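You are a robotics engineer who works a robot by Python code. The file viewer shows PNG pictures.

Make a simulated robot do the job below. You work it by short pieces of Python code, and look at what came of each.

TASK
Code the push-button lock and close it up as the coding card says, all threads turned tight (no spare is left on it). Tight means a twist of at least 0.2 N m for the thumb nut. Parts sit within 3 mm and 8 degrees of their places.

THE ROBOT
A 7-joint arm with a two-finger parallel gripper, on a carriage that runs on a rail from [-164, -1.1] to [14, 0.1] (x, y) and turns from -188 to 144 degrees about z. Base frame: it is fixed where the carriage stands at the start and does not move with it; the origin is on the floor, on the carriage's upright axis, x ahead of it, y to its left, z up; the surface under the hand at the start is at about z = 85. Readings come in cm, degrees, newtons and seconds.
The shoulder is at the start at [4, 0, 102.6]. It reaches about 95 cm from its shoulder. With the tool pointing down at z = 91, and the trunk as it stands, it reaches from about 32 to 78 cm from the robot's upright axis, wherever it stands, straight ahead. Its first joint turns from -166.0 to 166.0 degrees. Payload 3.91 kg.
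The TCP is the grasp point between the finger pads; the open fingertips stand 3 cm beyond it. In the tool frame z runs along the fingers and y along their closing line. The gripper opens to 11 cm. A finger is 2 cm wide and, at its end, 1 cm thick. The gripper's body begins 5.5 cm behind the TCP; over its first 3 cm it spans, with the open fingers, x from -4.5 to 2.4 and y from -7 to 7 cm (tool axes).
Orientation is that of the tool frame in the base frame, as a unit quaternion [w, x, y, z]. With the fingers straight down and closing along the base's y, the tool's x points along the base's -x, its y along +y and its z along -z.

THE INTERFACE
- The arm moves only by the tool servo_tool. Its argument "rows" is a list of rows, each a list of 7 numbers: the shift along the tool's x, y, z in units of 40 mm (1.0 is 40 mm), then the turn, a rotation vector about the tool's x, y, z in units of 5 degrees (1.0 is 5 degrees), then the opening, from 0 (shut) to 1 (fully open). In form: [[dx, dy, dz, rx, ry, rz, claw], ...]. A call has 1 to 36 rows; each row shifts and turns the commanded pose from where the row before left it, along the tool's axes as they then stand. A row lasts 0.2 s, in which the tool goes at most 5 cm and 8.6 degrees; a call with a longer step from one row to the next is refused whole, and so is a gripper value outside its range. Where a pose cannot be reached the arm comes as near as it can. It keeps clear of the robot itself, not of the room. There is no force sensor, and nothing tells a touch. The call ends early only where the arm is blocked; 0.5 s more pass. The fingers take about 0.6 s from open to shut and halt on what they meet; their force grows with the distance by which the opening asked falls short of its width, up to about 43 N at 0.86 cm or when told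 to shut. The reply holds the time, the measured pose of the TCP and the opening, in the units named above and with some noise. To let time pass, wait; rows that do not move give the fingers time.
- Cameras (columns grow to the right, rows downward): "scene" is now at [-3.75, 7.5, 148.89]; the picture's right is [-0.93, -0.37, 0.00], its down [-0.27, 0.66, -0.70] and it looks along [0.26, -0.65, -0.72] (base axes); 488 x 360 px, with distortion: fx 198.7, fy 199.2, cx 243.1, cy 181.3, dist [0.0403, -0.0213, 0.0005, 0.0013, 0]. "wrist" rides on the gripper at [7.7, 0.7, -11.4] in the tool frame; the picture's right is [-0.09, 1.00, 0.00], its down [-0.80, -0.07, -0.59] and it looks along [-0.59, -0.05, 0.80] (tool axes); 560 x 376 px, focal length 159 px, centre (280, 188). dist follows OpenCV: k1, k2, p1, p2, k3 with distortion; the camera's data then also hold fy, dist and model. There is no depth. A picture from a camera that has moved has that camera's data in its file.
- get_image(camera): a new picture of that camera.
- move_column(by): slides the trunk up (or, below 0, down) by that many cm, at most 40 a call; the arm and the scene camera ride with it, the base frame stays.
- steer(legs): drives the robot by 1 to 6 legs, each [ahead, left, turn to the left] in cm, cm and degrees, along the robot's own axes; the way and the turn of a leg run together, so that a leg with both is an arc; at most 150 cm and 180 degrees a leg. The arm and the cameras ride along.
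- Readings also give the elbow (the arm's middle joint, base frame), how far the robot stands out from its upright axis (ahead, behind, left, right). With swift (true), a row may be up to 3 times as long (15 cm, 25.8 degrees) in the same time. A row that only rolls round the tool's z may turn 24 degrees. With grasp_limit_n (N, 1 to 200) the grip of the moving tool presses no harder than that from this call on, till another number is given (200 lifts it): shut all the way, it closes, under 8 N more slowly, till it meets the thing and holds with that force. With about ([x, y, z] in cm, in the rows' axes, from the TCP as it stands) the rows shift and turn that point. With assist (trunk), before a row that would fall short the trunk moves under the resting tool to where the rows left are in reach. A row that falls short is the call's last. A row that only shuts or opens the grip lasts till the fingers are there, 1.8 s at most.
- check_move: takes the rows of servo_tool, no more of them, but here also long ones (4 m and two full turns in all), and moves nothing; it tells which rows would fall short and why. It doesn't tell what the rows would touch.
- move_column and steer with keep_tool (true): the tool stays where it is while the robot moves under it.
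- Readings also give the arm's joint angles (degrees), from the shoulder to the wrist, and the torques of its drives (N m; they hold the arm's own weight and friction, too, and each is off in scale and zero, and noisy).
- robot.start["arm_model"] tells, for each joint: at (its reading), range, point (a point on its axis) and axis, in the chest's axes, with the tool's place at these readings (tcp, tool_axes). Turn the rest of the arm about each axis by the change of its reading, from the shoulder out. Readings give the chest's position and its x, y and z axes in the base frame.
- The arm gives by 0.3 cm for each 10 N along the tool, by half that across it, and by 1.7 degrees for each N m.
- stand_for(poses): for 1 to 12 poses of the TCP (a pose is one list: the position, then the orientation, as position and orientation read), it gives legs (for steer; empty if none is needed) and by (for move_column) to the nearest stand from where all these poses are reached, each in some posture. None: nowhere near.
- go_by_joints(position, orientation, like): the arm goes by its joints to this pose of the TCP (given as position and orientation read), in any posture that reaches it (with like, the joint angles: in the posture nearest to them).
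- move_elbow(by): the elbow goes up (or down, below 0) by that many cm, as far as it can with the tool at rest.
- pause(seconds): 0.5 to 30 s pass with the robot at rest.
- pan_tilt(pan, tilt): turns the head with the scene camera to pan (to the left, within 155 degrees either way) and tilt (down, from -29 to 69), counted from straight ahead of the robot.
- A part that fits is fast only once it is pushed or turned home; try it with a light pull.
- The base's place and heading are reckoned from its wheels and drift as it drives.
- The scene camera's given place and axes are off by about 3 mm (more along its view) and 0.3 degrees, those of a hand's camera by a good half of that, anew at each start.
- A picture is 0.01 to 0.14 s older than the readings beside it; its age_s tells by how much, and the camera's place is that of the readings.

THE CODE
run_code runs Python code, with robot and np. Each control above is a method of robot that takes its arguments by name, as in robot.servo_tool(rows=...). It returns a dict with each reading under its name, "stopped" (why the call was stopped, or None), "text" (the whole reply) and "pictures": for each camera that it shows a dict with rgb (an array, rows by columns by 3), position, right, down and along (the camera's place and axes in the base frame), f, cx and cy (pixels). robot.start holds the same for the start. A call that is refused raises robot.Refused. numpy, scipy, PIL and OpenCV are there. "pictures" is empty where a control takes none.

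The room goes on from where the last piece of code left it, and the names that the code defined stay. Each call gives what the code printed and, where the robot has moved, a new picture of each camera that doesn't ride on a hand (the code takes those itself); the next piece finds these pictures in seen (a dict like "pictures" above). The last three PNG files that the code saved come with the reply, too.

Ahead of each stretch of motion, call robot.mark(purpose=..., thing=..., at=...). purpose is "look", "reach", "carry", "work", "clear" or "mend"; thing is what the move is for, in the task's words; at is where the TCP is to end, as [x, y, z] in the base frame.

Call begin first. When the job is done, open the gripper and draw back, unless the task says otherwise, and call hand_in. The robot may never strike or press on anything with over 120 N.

Request:
begin()

```text
The code runs in /workdir/runs/start0.
clock: 0.0
position: [-1.02, -42.26, 116.15]
orientation: [0.0, 0.001, 1.0, 0.001]
gripper_width: 11.0
joint angles: [85.8, 4.2, -11.5, 97.3, 0.9, 78.6, -97.5]
joint torques: [-0.45, -10.38, -0.82, -10.05, -0.12, 0.11, -0.02]
elbow: [3.65, -6.4, 140.18]
trunk travel left (down, up): [-47.1, 11.9]
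robot x, y, heading: [0.5, 0.13, -0.1]
stands out: [35.0, 185.1, 22.0, 49.3]
chest position: [0.01, 0.03, 102.48]
chest axes: [[1.0, 0.0, 0.0], [0.0, 1.0, 0.0], [0.0, 0.0, 1.0]]
head pan, tilt: [-68.2, 45.7]
at 0 s; pictures: scene
```

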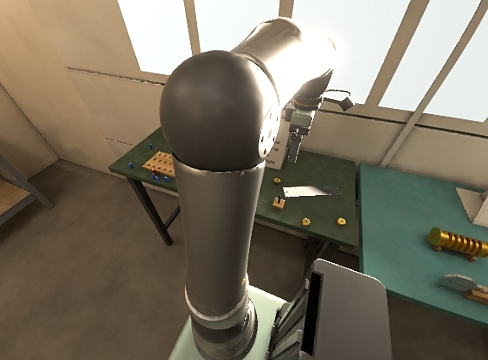

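```python
import numpy as np, cv2
from PIL import Image
print(robot.start.keys())
print(robot.start['arm_model'])
for k,v in robot.start.items():
    if k not in('pictures','arm_model'): print(k,v)
def save(p,name,s=2):
    im=Image.fromarray(p['rgb']); im=im.resize((im.width*s,im.height*s),Image.LANCZOS); im.save(name)
r=robot.get_image(camera='wrist'); print(r.keys()); 
w=r['pictures']['wrist']; print({k:v for k,v in w.items() if k!='rgb'})
save(w,'w0.png',3)
r=robot.get_image(camera='scene'); s=r['pictures']['scene']; print({k:v for k,v in s.items() if k!='rgb'}); save(s,'s0.png',3)
```

```text
dict_keys(['stopped', 'text', 'clock', 'position', 'orientation', 'gripper_width', 'joint angles', 'joint torques', 'elbow', 'trunk travel left (down, up)', 'robot x, y, heading', 'stands out', 'chest position', 'chest axes', 'head pan, tilt', 'pictures', 'arm_model'])
{'at': [85.79, 4.22, -11.53, 97.26, 0.87, 78.59, -97.47], 'range': [[-164.0, 164.0], [-84.0, 118.0], [-147.0, 147.0], [2.0, 147.0], [-164.0, 164.0], [-115.0, 115.0], [-172.0, 172.0]], 'point': [[4.0, 0.0, -16.0], [4.0, 0.0, 0.0], [4.06, -0.84, 11.37], [3.72, -6.53, 37.62], [2.21, -18.48, 39.05], [-0.9, -42.27, 34.21], [-0.9, -42.27, 27.21]], 'axis': [[0.0, 0.0, -1.0], [0.9973, 0.0733, 0.0], [0.0054, -0.0734, 0.9973], [0.9918, -0.127, -0.0147], [-0.1274, -0.972, -0.1977], [0.9915, -0.1299, 0.0001], [0.0001, -0.0001, -1.0]], 'slides': [False, False, False, False, False, False, False], 'tcp': [-0.9, -42.27, 13.71], 'tool_axes': [[-1.0, -0.0001, -0.0001], [-0.0001, 1.0, -0.0001], [0.0001, -0.0001, -1.0]]}
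stopped None
text clock: 0.0
position: [-1.02, -42.26, 116.15]
orientation: [0.0, 0.001, 1.0, 0.001]
gripper_width: 11.0
joint angles: [85.8, 4.2, -11.5, 97.3, 0.9, 78.6, -97.5]
joint torques: [-0.45, -10.38, -0.82, -10.05, -0.12, 0.11, -0.02]
elbow: [3.65, -6.4, 140.18]
trunk travel left (down, up): [-47.1, 11.9]
robot x, y, heading: [0.5, 0.13, -0.1]
stands out: [35.0, 185.1, 22.0, 49.3]
chest position: [0.01, 0.03, 102.48]
chest axes: [[1.0, 0.0, 0.0], [0.0, 1.0, 0.0], [0.0, 0.0, 1.0]]
head pan, tilt: [-68.2, 45.7]
clock 0.0
position [-1.02, -42.26, 116.15]
orientation [0.0, 0.001, 1.0, 0.001]
gripper_width 11.0
joint angles [85.8, 4.2, -11.5, 97.3, 0.9, 78.6, -97.5]
joint torques [-0.45, -10.38, -0.82, -10.05, -0.12, 0.11, -0.02]
elbow [3.65, -6.4, 140.18]
trunk travel left (down, up) [-47.1, 11.9]
robot x, y, heading [0.5, 0.13, -0.1]
stands out [35.0, 185.1, 22.0, 49.3]
chest position [0.01, 0.03, 102.48]
chest axes [[1.0, 0.0, 0.0], [0.0, 1.0, 0.0], [0.0, 0.0, 1.0]]
head pan, tilt [-68.2, 45.7]
dict_keys(['stopped', 'text', 'taken', 'pictures'])
{'position': array([ -8.46, -41.51, 127.7 ]), 'right': array([ 8.780e-02,  9.961e-01, -4.000e-04]), 'down': array([ 0.8002, -0.0703,  0.5955]), 'along': array([ 0.5932, -0.0526, -0.8033]), 'f': 158.9, 'cx': 280.0, 'cy': 188.0, 'age_s': 0.103}
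{'position': array([ -3.75,   7.5 , 148.89]), 'right': array([-0.9286, -0.371 ,  0.    ]), 'down': array([-0.2657,  0.6649, -0.6981]), 'along': array([ 0.259 , -0.6482, -0.716 ]), 'f': 198.7, 'cx': 243.1, 'cy': 181.3, 'fy': 199.2, 'dist': array([ 0.0403, -0.0213,  0.0005,  0.0013,  0.    ]), 'model': 'radial', 'age_s': 0.09}
at 0 s; pictures: w0.png, s0.png
```

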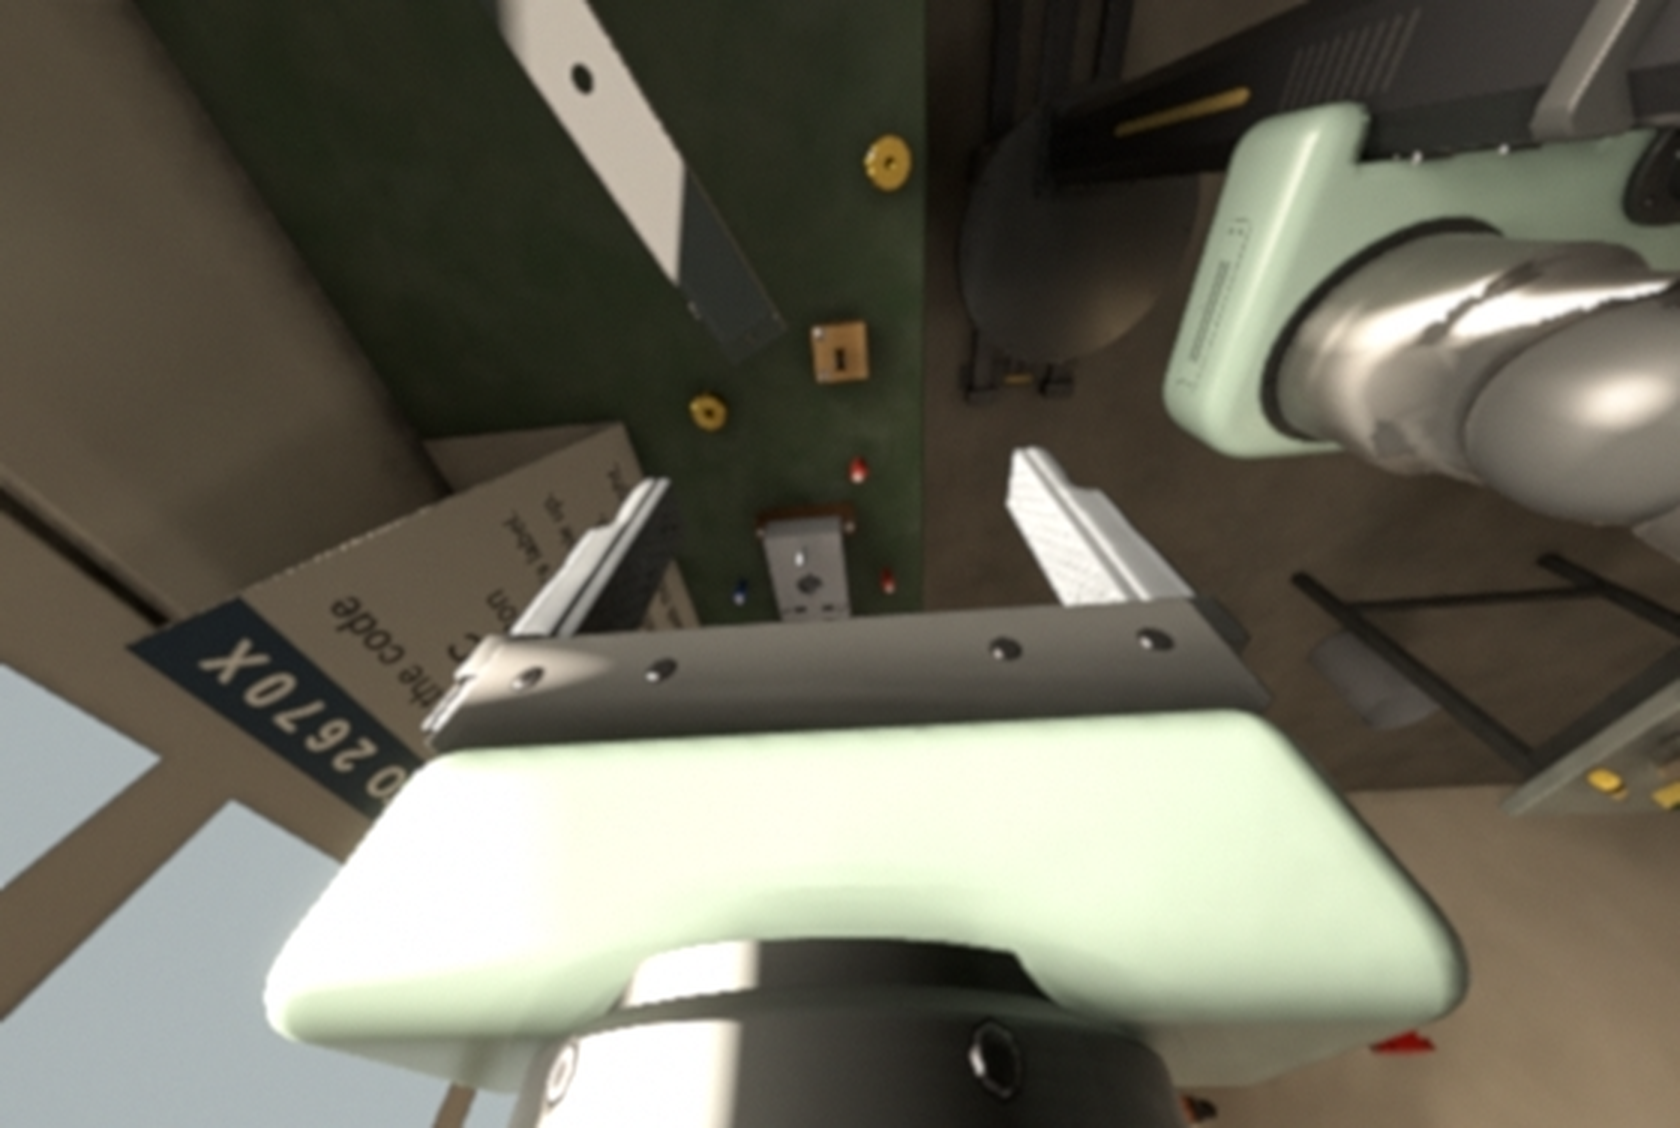

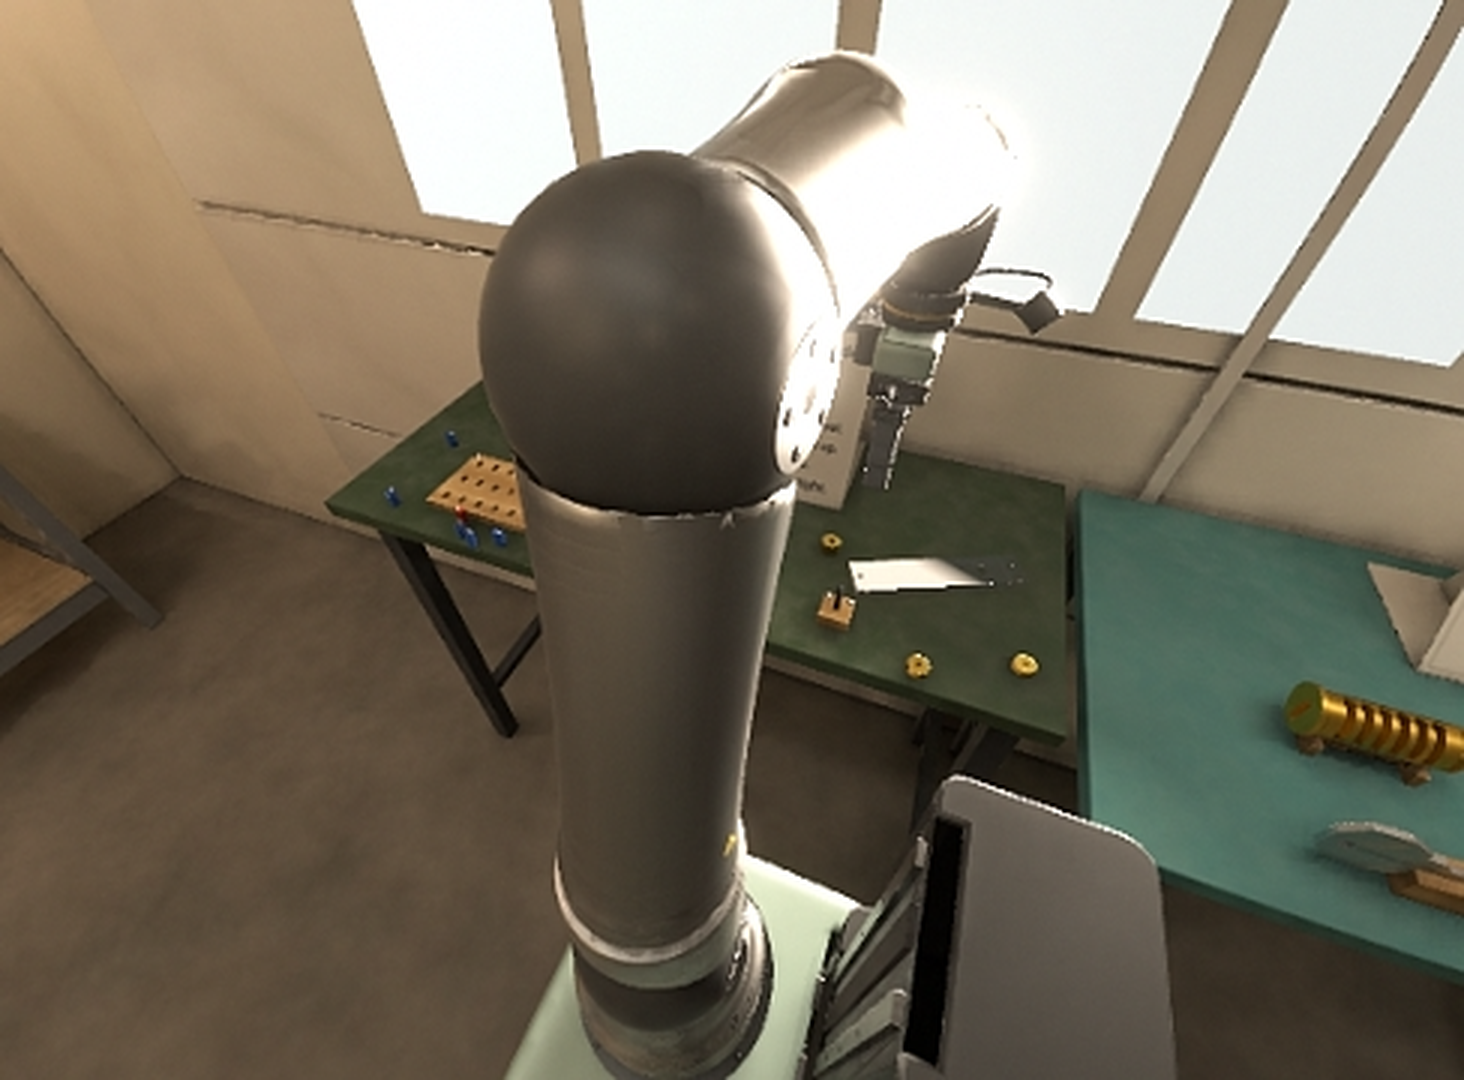

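```python
from scipy.spatial.transform import Rotation as Rot
def ray(p,u,v):
    if 'dist' in p:
        K=np.array([[p['f'],0,p['cx']],[0,p.get('fy',p['f']),p['cy']],[0,0,1.]])
        x,y=cv2.undistortPoints(np.array([[[u,v]]],float),K,np.array(p['dist'],float))[0,0]
    else: x,y=(u-p['cx'])/p['f'],(v-p['cy'])/p['f']
    d=x*np.array(p['right'])+y*np.array(p['down'])+np.array(p['along']); return d/np.linalg.norm(d)
def hit(p,u,v,z=85.):
    d=ray(p,u,v); o=np.array(p['position']); return o+d*(z-o[2])/d[2]
def proj(p,X):
    d=np.atleast_2d(np.array(X,float))-np.array(p['position'])
    c=np.stack([d@p['right'],d@p['down'],d@p['along']],1)
    if 'dist' in p:
        K=np.array([[p['f'],0,p['cx']],[0,p.get('fy',p['f']),p['cy']],[0,0,1.]])
        return cv2.projectPoints(c,np.zeros(3),np.zeros(3),K,np.array(p['dist'],float))[0][:,0]
    return np.stack([p['cx']+p['f']*c[:,0]/c[:,2],p['cy']+p['f']*c[:,1]/c[:,2]],1)
def tri(obs):
    A=np.zeros((3,3));b=np.zeros(3)
    for p,u,v in obs:
        d=ray(p,u,v);M=np.eye(3)-np.outer(d,d);A+=M;b+=M@np.array(p['position'])
    X=np.linalg.solve(A,b)
    return X,[np.round(proj(p,X)[0]-[u,v],2) for p,u,v in obs]
w0,s0=w,s
for n,(u,v) in dict(nut1=(888,163),nut2=(708,412),block=(840,352),red1=(858,470),red2=(888,580),blue=(740,592),lockL=(760,515),lockR=(853,510),cardc=(622,424),cardc2=(425,440),edge=(922,300)).items():
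    print('w',n,hit(w0,u/3,v/3).round(1))
for n,(u,v) in dict(nut1=(918,665),nut2=(831,542),nut3=(1024,664),block=(836,608),cardc=(843,508),tc1=(328,503),tc2=(1063,738),tc3=(1063,485),tray=(428,498),tray2=(478,455),b1=(452,440),b2=(392,497),b3=(468,535),b4=(500,537),pl1=(850,562),pl2=(857,592),pl3=(1025,585),pl4=(1015,557)).items():
    print('s',n,hit(s0,u/3,v/3).round(1))
print(tri([(w0,888/3,163/3),(s0,918/3,665/3)]),tri([(w0,708/3,412/3),(s0,831/3,542/3)]))
```

```text
w nut1 [-10.8 -38.   85. ]
w nut2 [  5.  -54.7  85. ]
w block [  1.  -42.4  85. ]
w red1 [ 11.9 -41.6  85. ]
w red2 [ 25.8 -39.   85. ]
w blue [ 26.1 -56.3  85. ]
w lockL [ 16.1 -52.   85. ]
w lockR [ 16.3 -42.4  85. ]
w cardc [  5.4 -62.8  85. ]
w cardc2 [  5.3 -81.7  85. ]
w edge [ -2.2 -35.6  85. ]
s nut1 [-10.2 -39.6  85. ]
s nut2 [  5.4 -56.4  85. ]
s nut3 [-22.3 -44.6  85. ]
s block [  1.5 -44.5  85. ]
s cardc [  5.6 -64.4  85. ]
s tc1 [ 81.8 -35.1  85. ]
s tc2 [-26.7 -36.   85. ]
s tc3 [-26.3 -83.   85. ]
s tray [ 68.1 -41.9  85. ]
s tray2 [ 68.  -54.1  85. ]
s b1 [ 75. -56.  85.]
s b2 [ 73.6 -40.   85. ]
s b3 [ 56.7 -37.4  85. ]
s b4 [ 52.  -38.9  85. ]
s pl1 [  1.7 -53.4  85. ]
s pl2 [ -0.5 -48.3  85. ]
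s pl3 [-21.7 -58.2  85. ]
s pl4 [-20.1 -63.3  85. ]
(array([-10.34858381, -38.18598727,  86.86729557]), [array([-0.05,  2.23]), array([0.95, 0.33])]) (array([  4.74324103, -54.16494547,  87.00325121]), [array([-0.09,  1.36]), array([0.61, 0.51])])
at 0 s; pictures: none, as the robot has not moved
```

```python
d=ray(w0,130/3,648/3);o=w0['position'];print('card top',o+d*(5.4-o[0])/d[0])
def q2R(q): return Rot.from_quat([q[1],q[2],q[3],q[0]])
def R2q(R): x,y,z,w_=R.as_quat(); return [w_,x,y,z]
RD=Rot.from_matrix(np.array([[-1,0,0],[0,1,0],[0,0,-1.]]))
def Rz(a): return Rot.from_euler('z',a,degrees=True)
def Rx(a): return Rot.from_euler('x',a,degrees=True)
def Ry(a): return Rot.from_euler('y',a,degrees=True)
class S: pass
st=S(); st.p=np.array(robot.start['position'],float); st.R=q2R(robot.start['orientation']); st.g=1.0; st.last=robot.start
def mkrows(poses,p=None,R=None):
    p=st.p if p is None else p; R=st.R if R is None else R
    rows=[]
    for (p2,R2,g) in poses:
        rows.append([*(R.inv().apply(np.array(p2)-p)/4.0),*(np.degrees((R.inv()*R2).as_rotvec())/5.0),float(np.clip(g,0,1))])
        p,R=np.array(p2,float),R2
    return [[float(x) for x in r] for r in rows]
def seg(p1,R1,g1,p2,R2,g2,v=3.5,wv=7.,n=None,ease=True):
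    p1=np.array(p1,float);p2=np.array(p2,float)
    rv=(R1.inv()*R2).as_rotvec(); ang=np.degrees(np.linalg.norm(rv)); L=np.linalg.norm(p2-p1)
    k=1.25 if ease else 1
    if n is None: n=max(1,int(np.ceil(k*max(L/v,ang/wv))))
    out=[]
    for i in range(1,n+1):
        t=i/n; s_=(0.5*t+0.5*(3*t*t-2*t**3)) if ease else t
        out.append((p1+(p2-p1)*s_,R1*Rot.from_rotvec(rv*s_),g1+(g2-g1)*t))
    return out
def show(r):
    print('pos',r['position'],'rpy',np.round((q2R(r['orientation'])*RD.inv()).as_euler('zyx',degrees=True),1),'w',r['gripper_width'],'stop',r['stopped'],'t',r['clock']); print(' q',r['joint angles'],'tau',r['joint torques'])
def run(poses,quiet=False,**kw):
    for i in range(0,len(poses),36):
        ch=poses[i:i+36]
        r=robot.servo_tool(rows=mkrows(ch),**kw); st.last=r
        st.p,st.R,st.g=np.array(ch[-1][0],float),ch[-1][1],ch[-1][2]
        if r['stopped']:
            print('STOPPED',r['text']); st.p=np.array(r['position'],float); st.R=q2R(r['orientation']); break
    if not quiet: show(r); print(' err',np.round(np.array(r['position'])-st.p,2),np.round(np.degrees((q2R(r['orientation'])*st.R.inv()).as_rotvec()),2))
    return r
def plan(p,R=None,g=None,**kw): return seg(st.p,st.R,st.g,p,st.R if R is None else R,st.g if g is None else g,**kw)
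def chk(poses): print(robot.check_move(rows=mkrows(poses))['text'])
CAMP=RD.inv().apply(w0['position']-st.p); 
CAMR=st.R.inv().as_matrix()@np.stack([w0['right'],w0['down'],w0['along']],1); print(CAMP,CAMR)
def vcam(p,R):
    M=R.as_matrix()@CAMR
    return dict(position=np.array(p)+R.apply(CAMP),right=M[:,0],down=M[:,1],along=M[:,2],f=158.9,cx=280.,cy=188.)
pts=np.array([[5.5,-63.5,85],[40,-63.5,85],[5.4,-70,113],[40,-70,113],[16,-47,88],[40,-47,88],[60,-47,86]])
for p,R in [((22,-43,110),Rz(-15)*Rx(-45)*RD),((26,-42,108),Rz(-20)*Rx(-45)*RD),((30,-42,108),Rz(-10)*Rx(-35)*RD)]:
    c=vcam(p,R);print(R.apply([0,0,1]),c['position'],proj(c,pts).round())
```

```text
card top [  5.4        -77.0787178  111.67324627]
[  7.44   0.75 -11.55] [[-0.08580763 -0.80033781 -0.59330562]
 [ 0.99627082 -0.06750832 -0.05301999]
 [ 0.00239237 -0.59563781  0.80319438]]
[-0.1830127  -0.6830127  -0.70710678] [ 17.06456809 -32.67333007 117.63675324] [[279.  52.]
 [308. 188.]
 [126.  74.]
 [219. 236.]
 [349.  83.]
 [358. 205.]
 [365. 259.]]
[-0.24184476 -0.66446302 -0.70710678] [ 21.98337748 -31.28247493 115.63675324] [[262.  47.]
 [304. 185.]
 [106.  71.]
 [209. 237.]
 [329.  63.]
 [354. 196.]
 [370. 259.]]
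[-0.0996005  -0.56486252 -0.81915204] [ 23.93009932 -33.57886497 117.03102378] [[229. -13.]
 [275. 161.]
 [-40. -52.]
 [168. 218.]
 [311.  18.]
 [325. 171.]
 [334. 230.]]
at 0 s; pictures: none, as the robot has not moved
```

```python
pts=np.array([[5.5,-63.5,85],[38,-63.5,85],[5.4,-77,111.7],[38,-77,111.7],[16,-47,88],[40,-47,88],[60,-47,86]])
p,R=(30,-47,105),Rz(-14)*Rx(-42)*RD
c=vcam(p,R);print(R.apply([0,0,1]),c['position'],proj(c,pts).round())
ps=plan(p,R,v=4.5); chk(ps)
```

```text
[-0.16187734 -0.64925457 -0.74314483] [ 24.78552038 -37.16040815 113.08147478] [[252. -21.]
 [295. 164.]
 [ 31.   7.]
 [173. 211.]
 [350.  -8.]
 [360. 185.]
 [367. 254.]]
every row is in reach
at 0 s; pictures: scene
```

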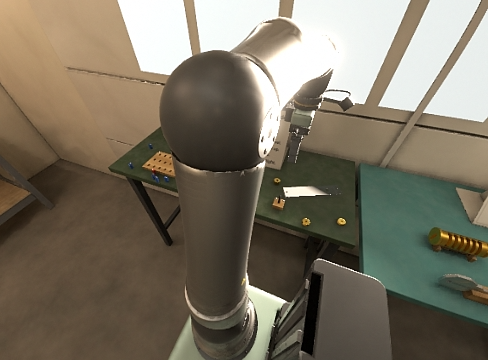

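```python
p,R=(28,-49,106),Rz(-17)*Rx(-45)*RD
c=vcam(p,R);print(c['position'],proj(c,pts).round())
robot.mark(purpose='look',thing='coding card',at=list(p))
run(plan(p,R,v=4.5))
def grab(cam='wrist',n=6):
    ps=[robot.get_image(camera=cam)['pictures'][cam] for i in range(n)]
    o=dict(ps[-1]); o['f32']=np.mean([p['rgb'].astype(np.float32) for p in ps],0); o['rgb']=o['f32'].round().astype(np.uint8)
    for k in('position','right','down','along'): o[k]=np.mean([p[k] for p in ps],0)
    if n>1: o['sd']=np.std([p['position'] for p in ps],0)
    return o
w1=grab(); print(w1['sd']); save(w1,'w1.png',3)
```

```text
[ 23.4279702  -38.50737671 113.63675324] [[274.  -1.]
 [313. 173.]
 [ 81.  40.]
 [194. 220.]
 [377.   6.]
 [384. 197.]
 [390. 269.]]
pos [28.34, -48.85, 106.59] rpy [-12.1  12.1 -43.9] w 11.0 stop None t 2.5
 q [50.9, 14.8, 0.1, 109.9, -59.0, 43.6, 6.8] tau [0.52, -14.34, -0.91, -9.6, -0.57, 0.2, -0.15]
 err [0.34 0.15 0.59] [-0.16  0.2  -0.01]
[3.55271368e-15 0.00000000e+00 1.42108547e-14]
at 2 s; pictures: scene, w1.png
```

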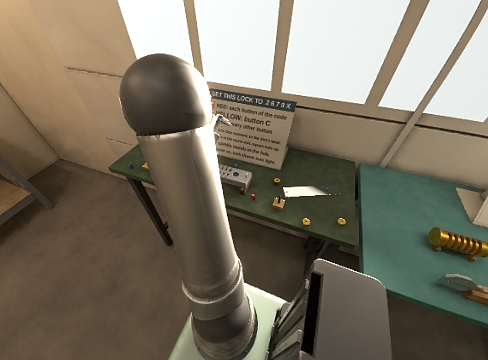

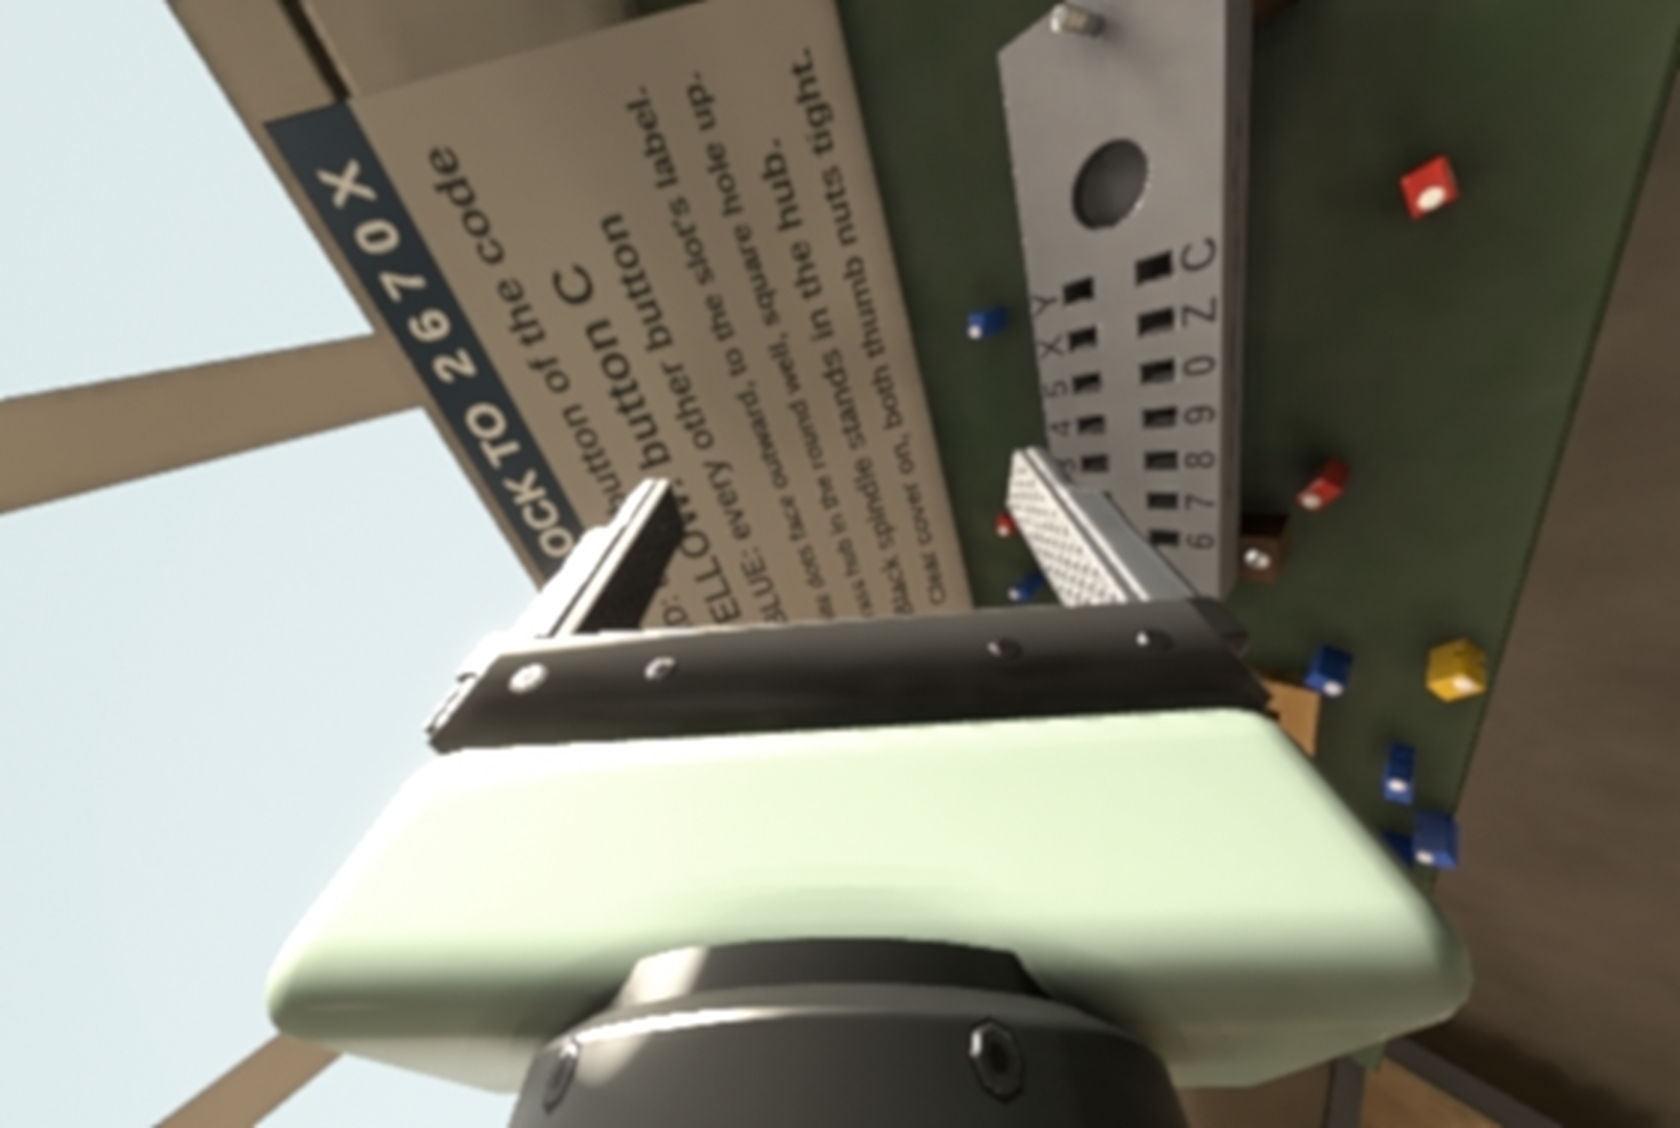

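```python
print(st.last['text'])
s1=grab('scene',10)
def ortho(p,o,ex,ey,W,H,s=20,interp=cv2.INTER_CUBIC):
    uu,vv=np.meshgrid(np.arange(int(W*s))/s,np.arange(int(H*s))/s)
    X=np.array(o,float)+uu[...,None]*np.array(ex,float)+vv[...,None]*np.array(ey,float)
    q=proj(p,X.reshape(-1,3)).reshape(uu.shape+(2,)).astype(np.float32)
    return np.clip(cv2.remap(p.get('f32',p['rgb']),q[...,0],q[...,1],interp),0,255).astype(np.uint8)
ey=np.array([0,13.5,-26.7]);ey/=np.linalg.norm(ey)
o=np.array([50,-63.5,85])-ey*34
Image.fromarray(ortho(w1,o,[-1,0,0],ey,48,36,28)).save('c1.png')
Image.fromarray(ortho(s1,o,[-1,0,0],ey,48,36,28)).save('c2.png')
def crop(p,u0,v0,u1,v1,name,s=8,gam=1.0):
    a=p.get('f32',p['rgb'])[v0:v1,u0:u1].astype(np.float32)
    a=cv2.resize(a,None,fx=s,fy=s,interpolation=cv2.INTER_CUBIC); a=255*(np.clip(a,0,255)/255)**gam
    Image.fromarray(a.astype(np.uint8)).save(name)
crop(s1,190,140,370,250,'c3.png',8)
```

```text
clock: 2.5
position: [28.34, -48.85, 106.59]
orientation: [-0.058, 0.136, 0.913, -0.38]
gripper_width: 11.0
joint angles: [50.9, 14.8, 0.1, 109.9, -59.0, 43.6, 6.8]
joint torques: [0.52, -14.34, -0.91, -9.6, -0.57, 0.2, -0.15]
elbow: [12.86, -10.59, 138.53]
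joints allow a turn about the tool's z of: [170.0, -180.0]
trunk travel left (down, up): [-47.1, 11.9]
robot x, y, heading: [0.5, 0.13, -0.1]
stands out: [37.6, 185.1, 22.0, 55.5]
chest position: [0.01, 0.03, 102.48]
chest axes: [[1.0, 0.0, -0.0001], [0.0, 1.0, 0.0], [0.0001, 0.0, 1.0]]
head pan, tilt: [-68.2, 45.7]
at 2 s; pictures: c1.png, c2.png, c3.png
```

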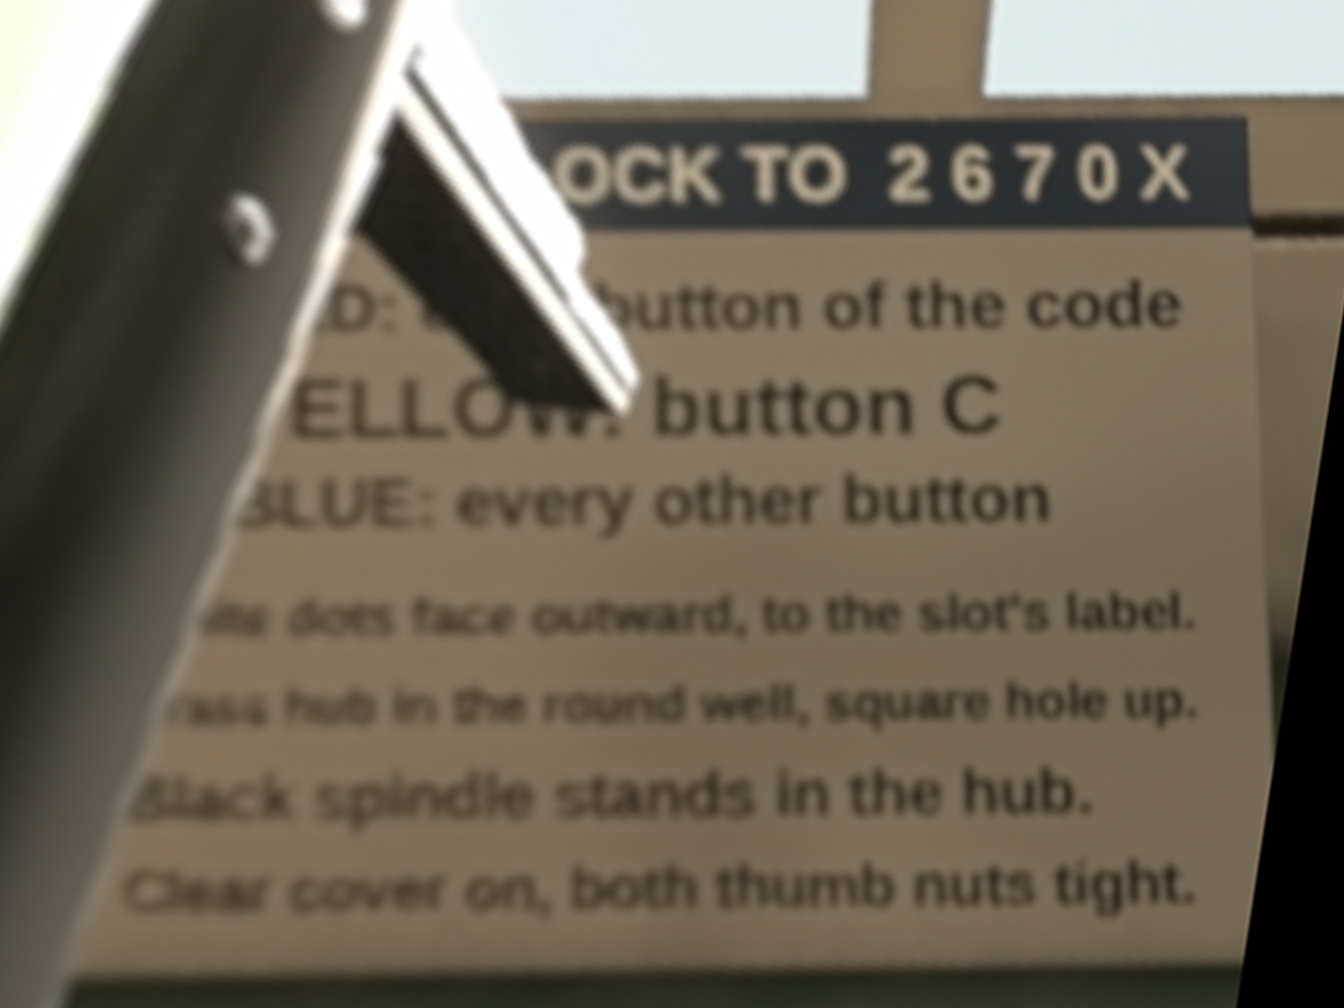

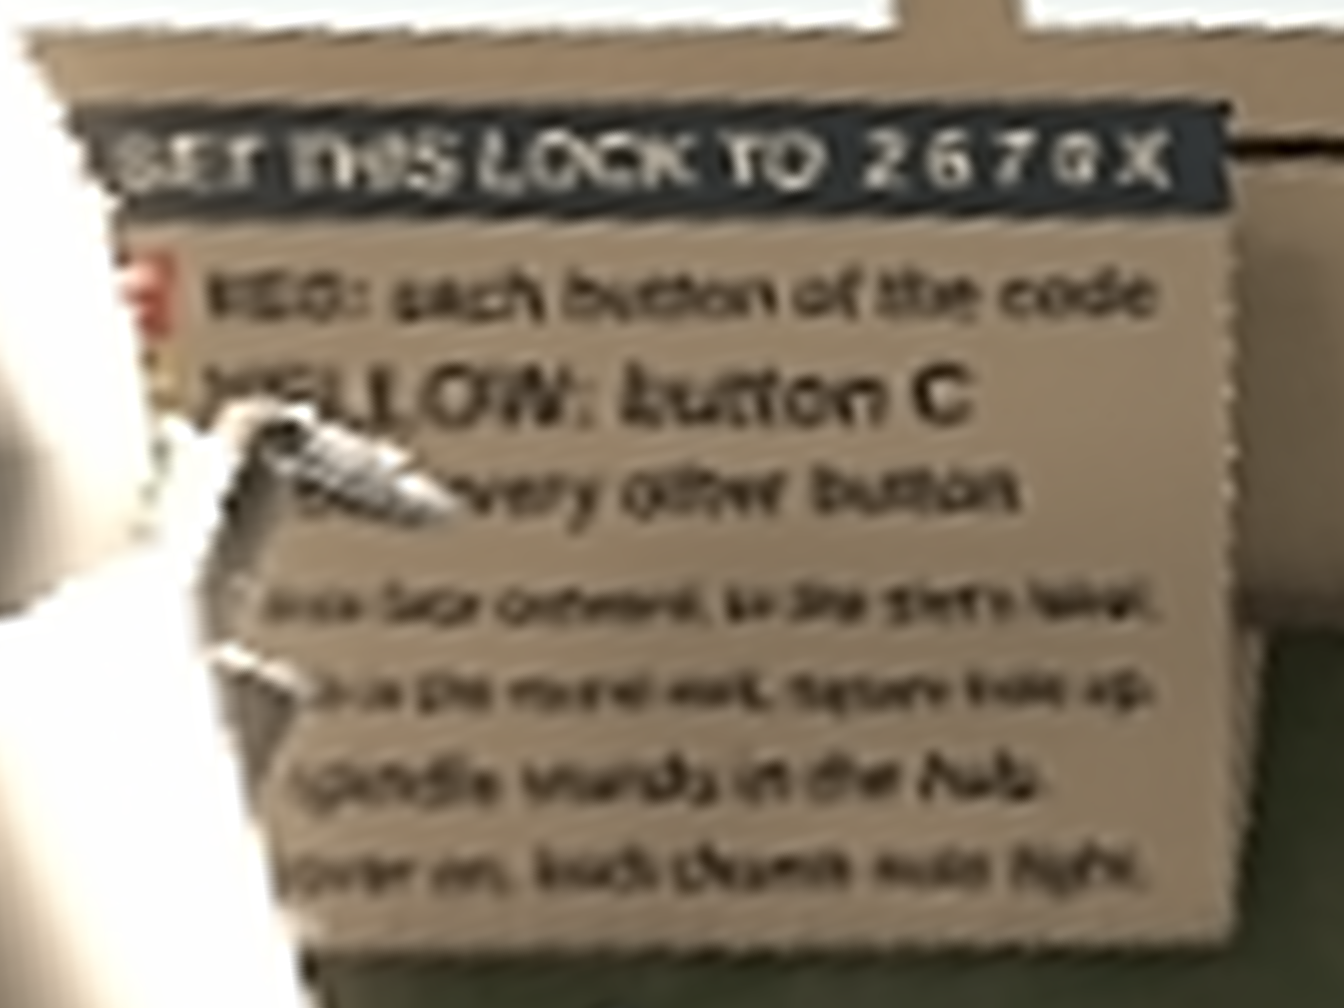

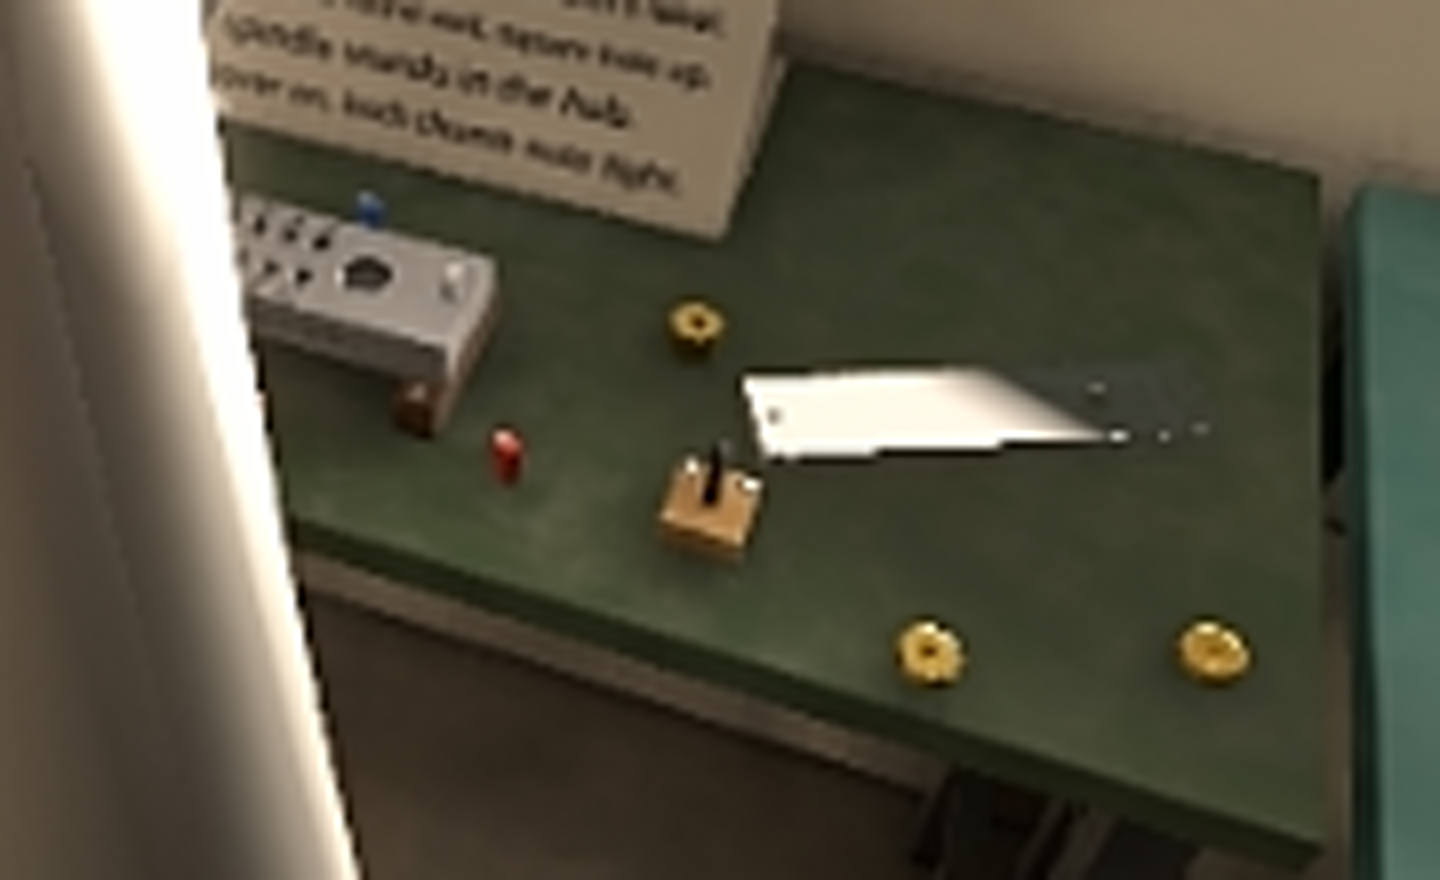

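```python
p0=np.array(robot.start['position']);R0=q2R(robot.start['orientation'])
ps=seg(p0,R0,1,(28,-49,106),Rz(-17)*Rx(-45)*RD,1,v=4.5); rows=mkrows(ps,p0,R0)
for a in (0,.5,1):
    p,R=p0.copy(),R0
    for r in rows:
        rv=np.radians(np.array(r[3:6])*5); p=p+(R*Rot.from_rotvec(rv*a)).apply(np.array(r[:3])*4); R=R*Rot.from_rotvec(rv)
    print(a,p)
Rm=q2R(st.last['orientation']); print(Rm.inv().apply(w1['position']-np.array(st.last['position'])))
print(robot.get_image(camera='wrist')['text'])
crop(w1,310,0,510,130,'a.png',8,0.8);crop(w1,310,110,510,300,'b.png',7,0.8)
Image.fromarray(ortho(w1,[70,-62,89],[-1,0,0],[0,1,0],60,32,26)).save('c.png')
```

```text
0 [ 28. -49. 106.]
0.5 [ 27.81372438 -49.92821311 106.13039194]
1 [ 27.61301063 -50.84591192 106.30560404]
[  7.64501858   0.6937739  -11.31842607]
taken
at 2 s; pictures: a.png, b.png, c.png
```

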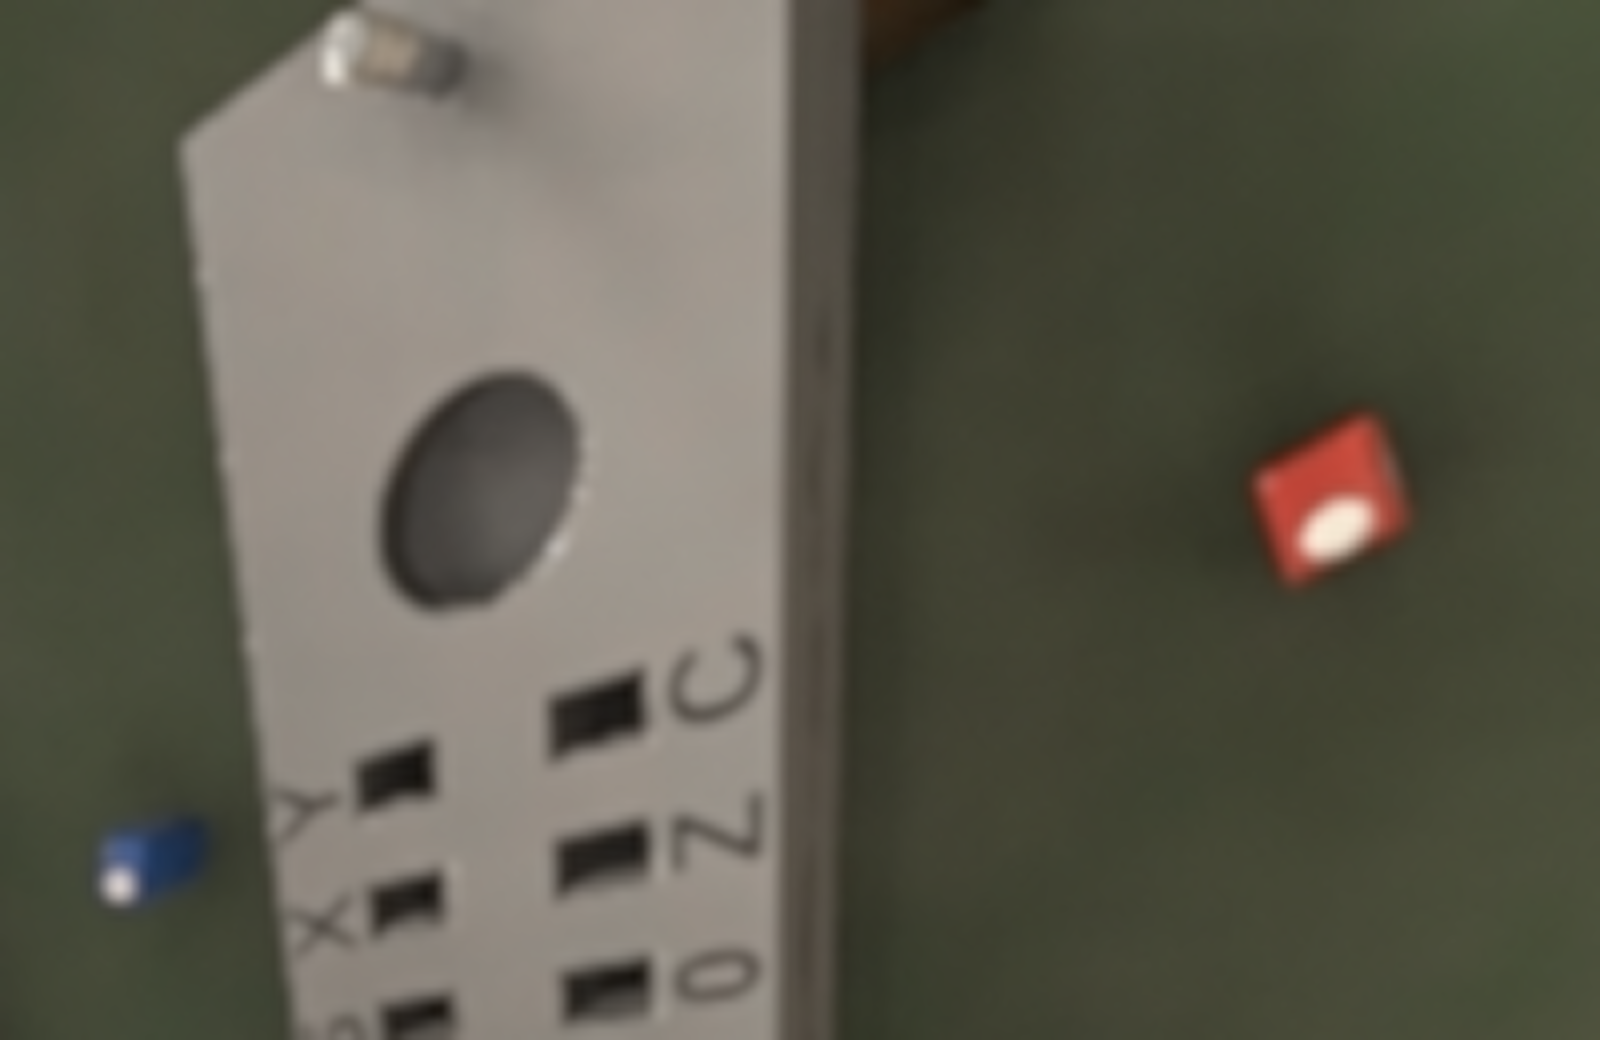

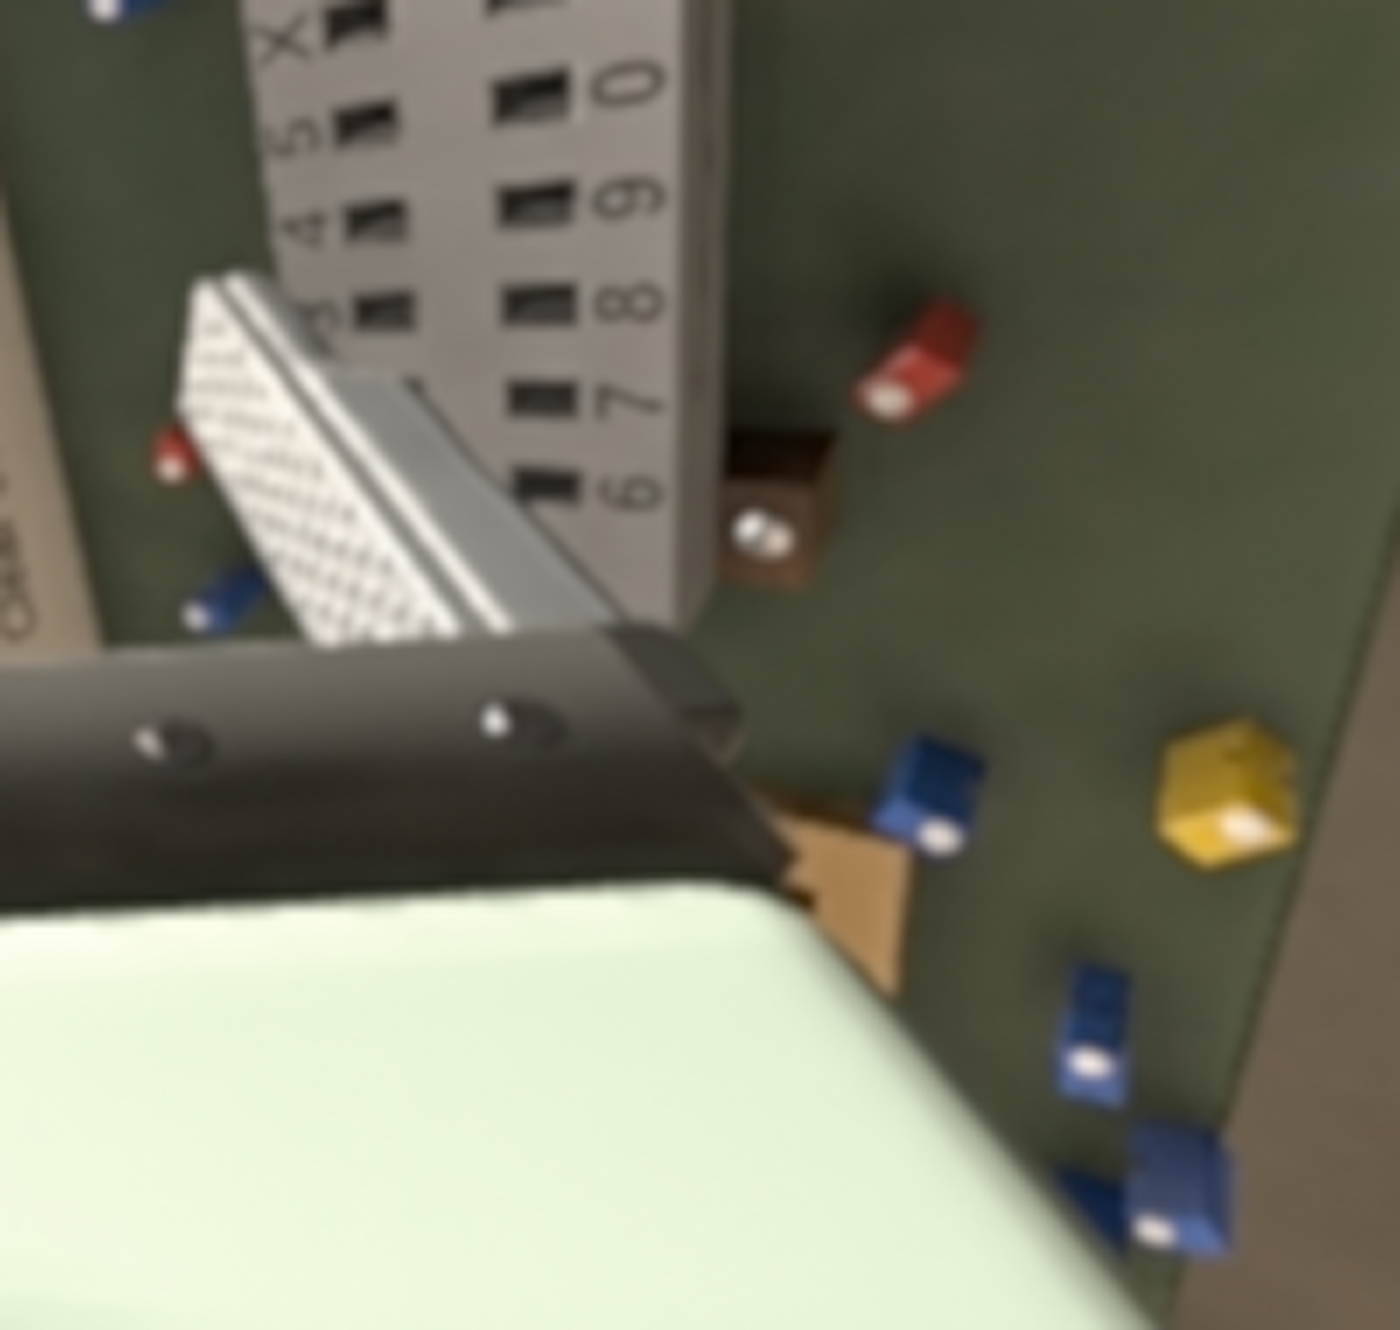

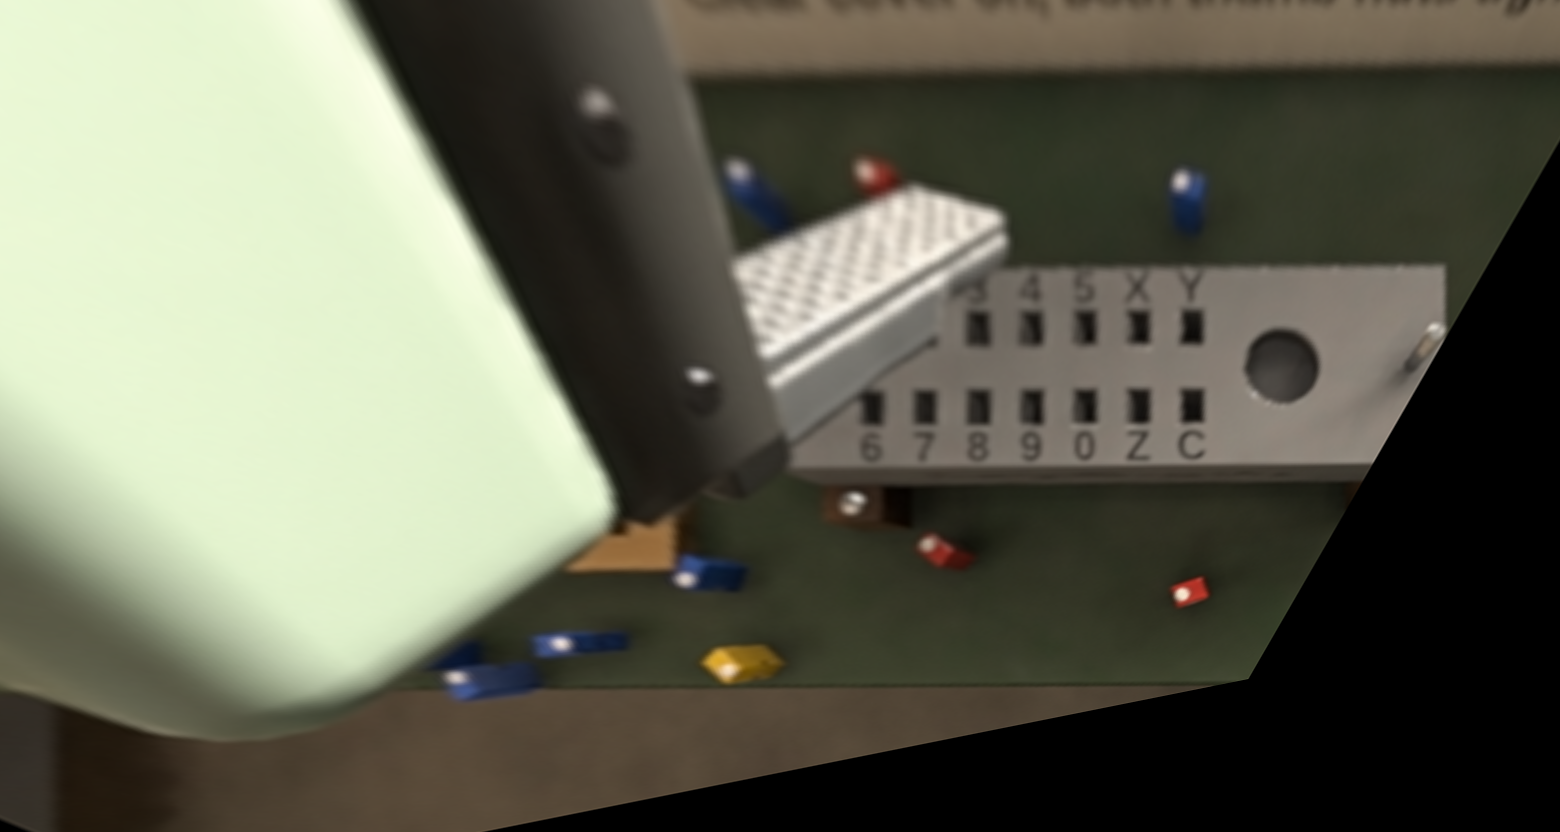

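```python
CAMR=RD.inv().as_matrix()@np.stack([w0['right'],w0['down'],w0['along']],1); CAMP=np.array([7.7,.7,-11.4])
def toolpose(c):
    R=Rot.from_matrix(np.stack([c['right'],c['down'],c['along']],1)@CAMR.T); return c['position']-R.apply(CAMP),R
for c in (w0,w1): 
    p,R=toolpose(c); print(p,(R*RD.inv()).as_euler('zyx',degrees=True))
print(np.degrees((toolpose(w1)[1]*st.R.inv()).as_rotvec()), np.degrees((toolpose(w1)[1]*Rm.inv()).as_rotvec()))
am=robot.start['arm_model']
def fk(q,chest):
    R=Rot.identity(); t=np.zeros(3)
    for i in range(7):
        a=np.array(am['axis'][i]);a=a/np.linalg.norm(a); pt=np.array(am['point'][i])
        Ri=Rot.from_rotvec(a*np.radians(q[i]-am['at'][i])); ti=pt-Ri.apply(pt)
        t=t+R.apply(ti); R=R*Ri
    return R.apply(am['tcp'])+t+np.array(chest), R*Rot.from_matrix(np.array(am['tool_axes']).T)
p,R=fk(st.last['joint angles'],st.last['chest position']); print(p,np.degrees((R*st.R.inv()).as_rotvec()))
r=robot.check_move(rows=[[0,0,0,0,0,0,1]]); print({k:v for k,v in r.items() if k!='pictures'})
a=robot.get_image(camera='wrist')['pictures']['wrist'];b=robot.get_image(camera='wrist')['pictures']['wrist']
print(a['position'],b['position'],a['age_s'],b['age_s'],np.std(a['rgb'].astype(float)-b['rgb'])/1.414)
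print([m for m in dir(robot) if not m.startswith('_')])
```

```text
[ -0.76 -42.21 116.3 ] [ 9.73626979e-16 -1.27222187e-14  1.64272795e-15]
[ 28.37075406 -48.92447013 106.53302511] [-12.133876    12.08399217 -43.85524268]
[-0.12127563  0.15414711 -0.05990341] [ 0.04343526 -0.04901825 -0.05447924]
[ 28.20754447 -48.83376801 106.41017755] [-0.16355548  0.16341403 -0.07079924]
{'stopped': None, 'text': 'every row is in reach', 'every row is in reach': ''}
[ 23.54 -38.47 114.09] [ 23.54 -38.47 114.09] 0.096 0.096 4.441640271900564
['Refused', 'start']
at 2 s; pictures: scene
```

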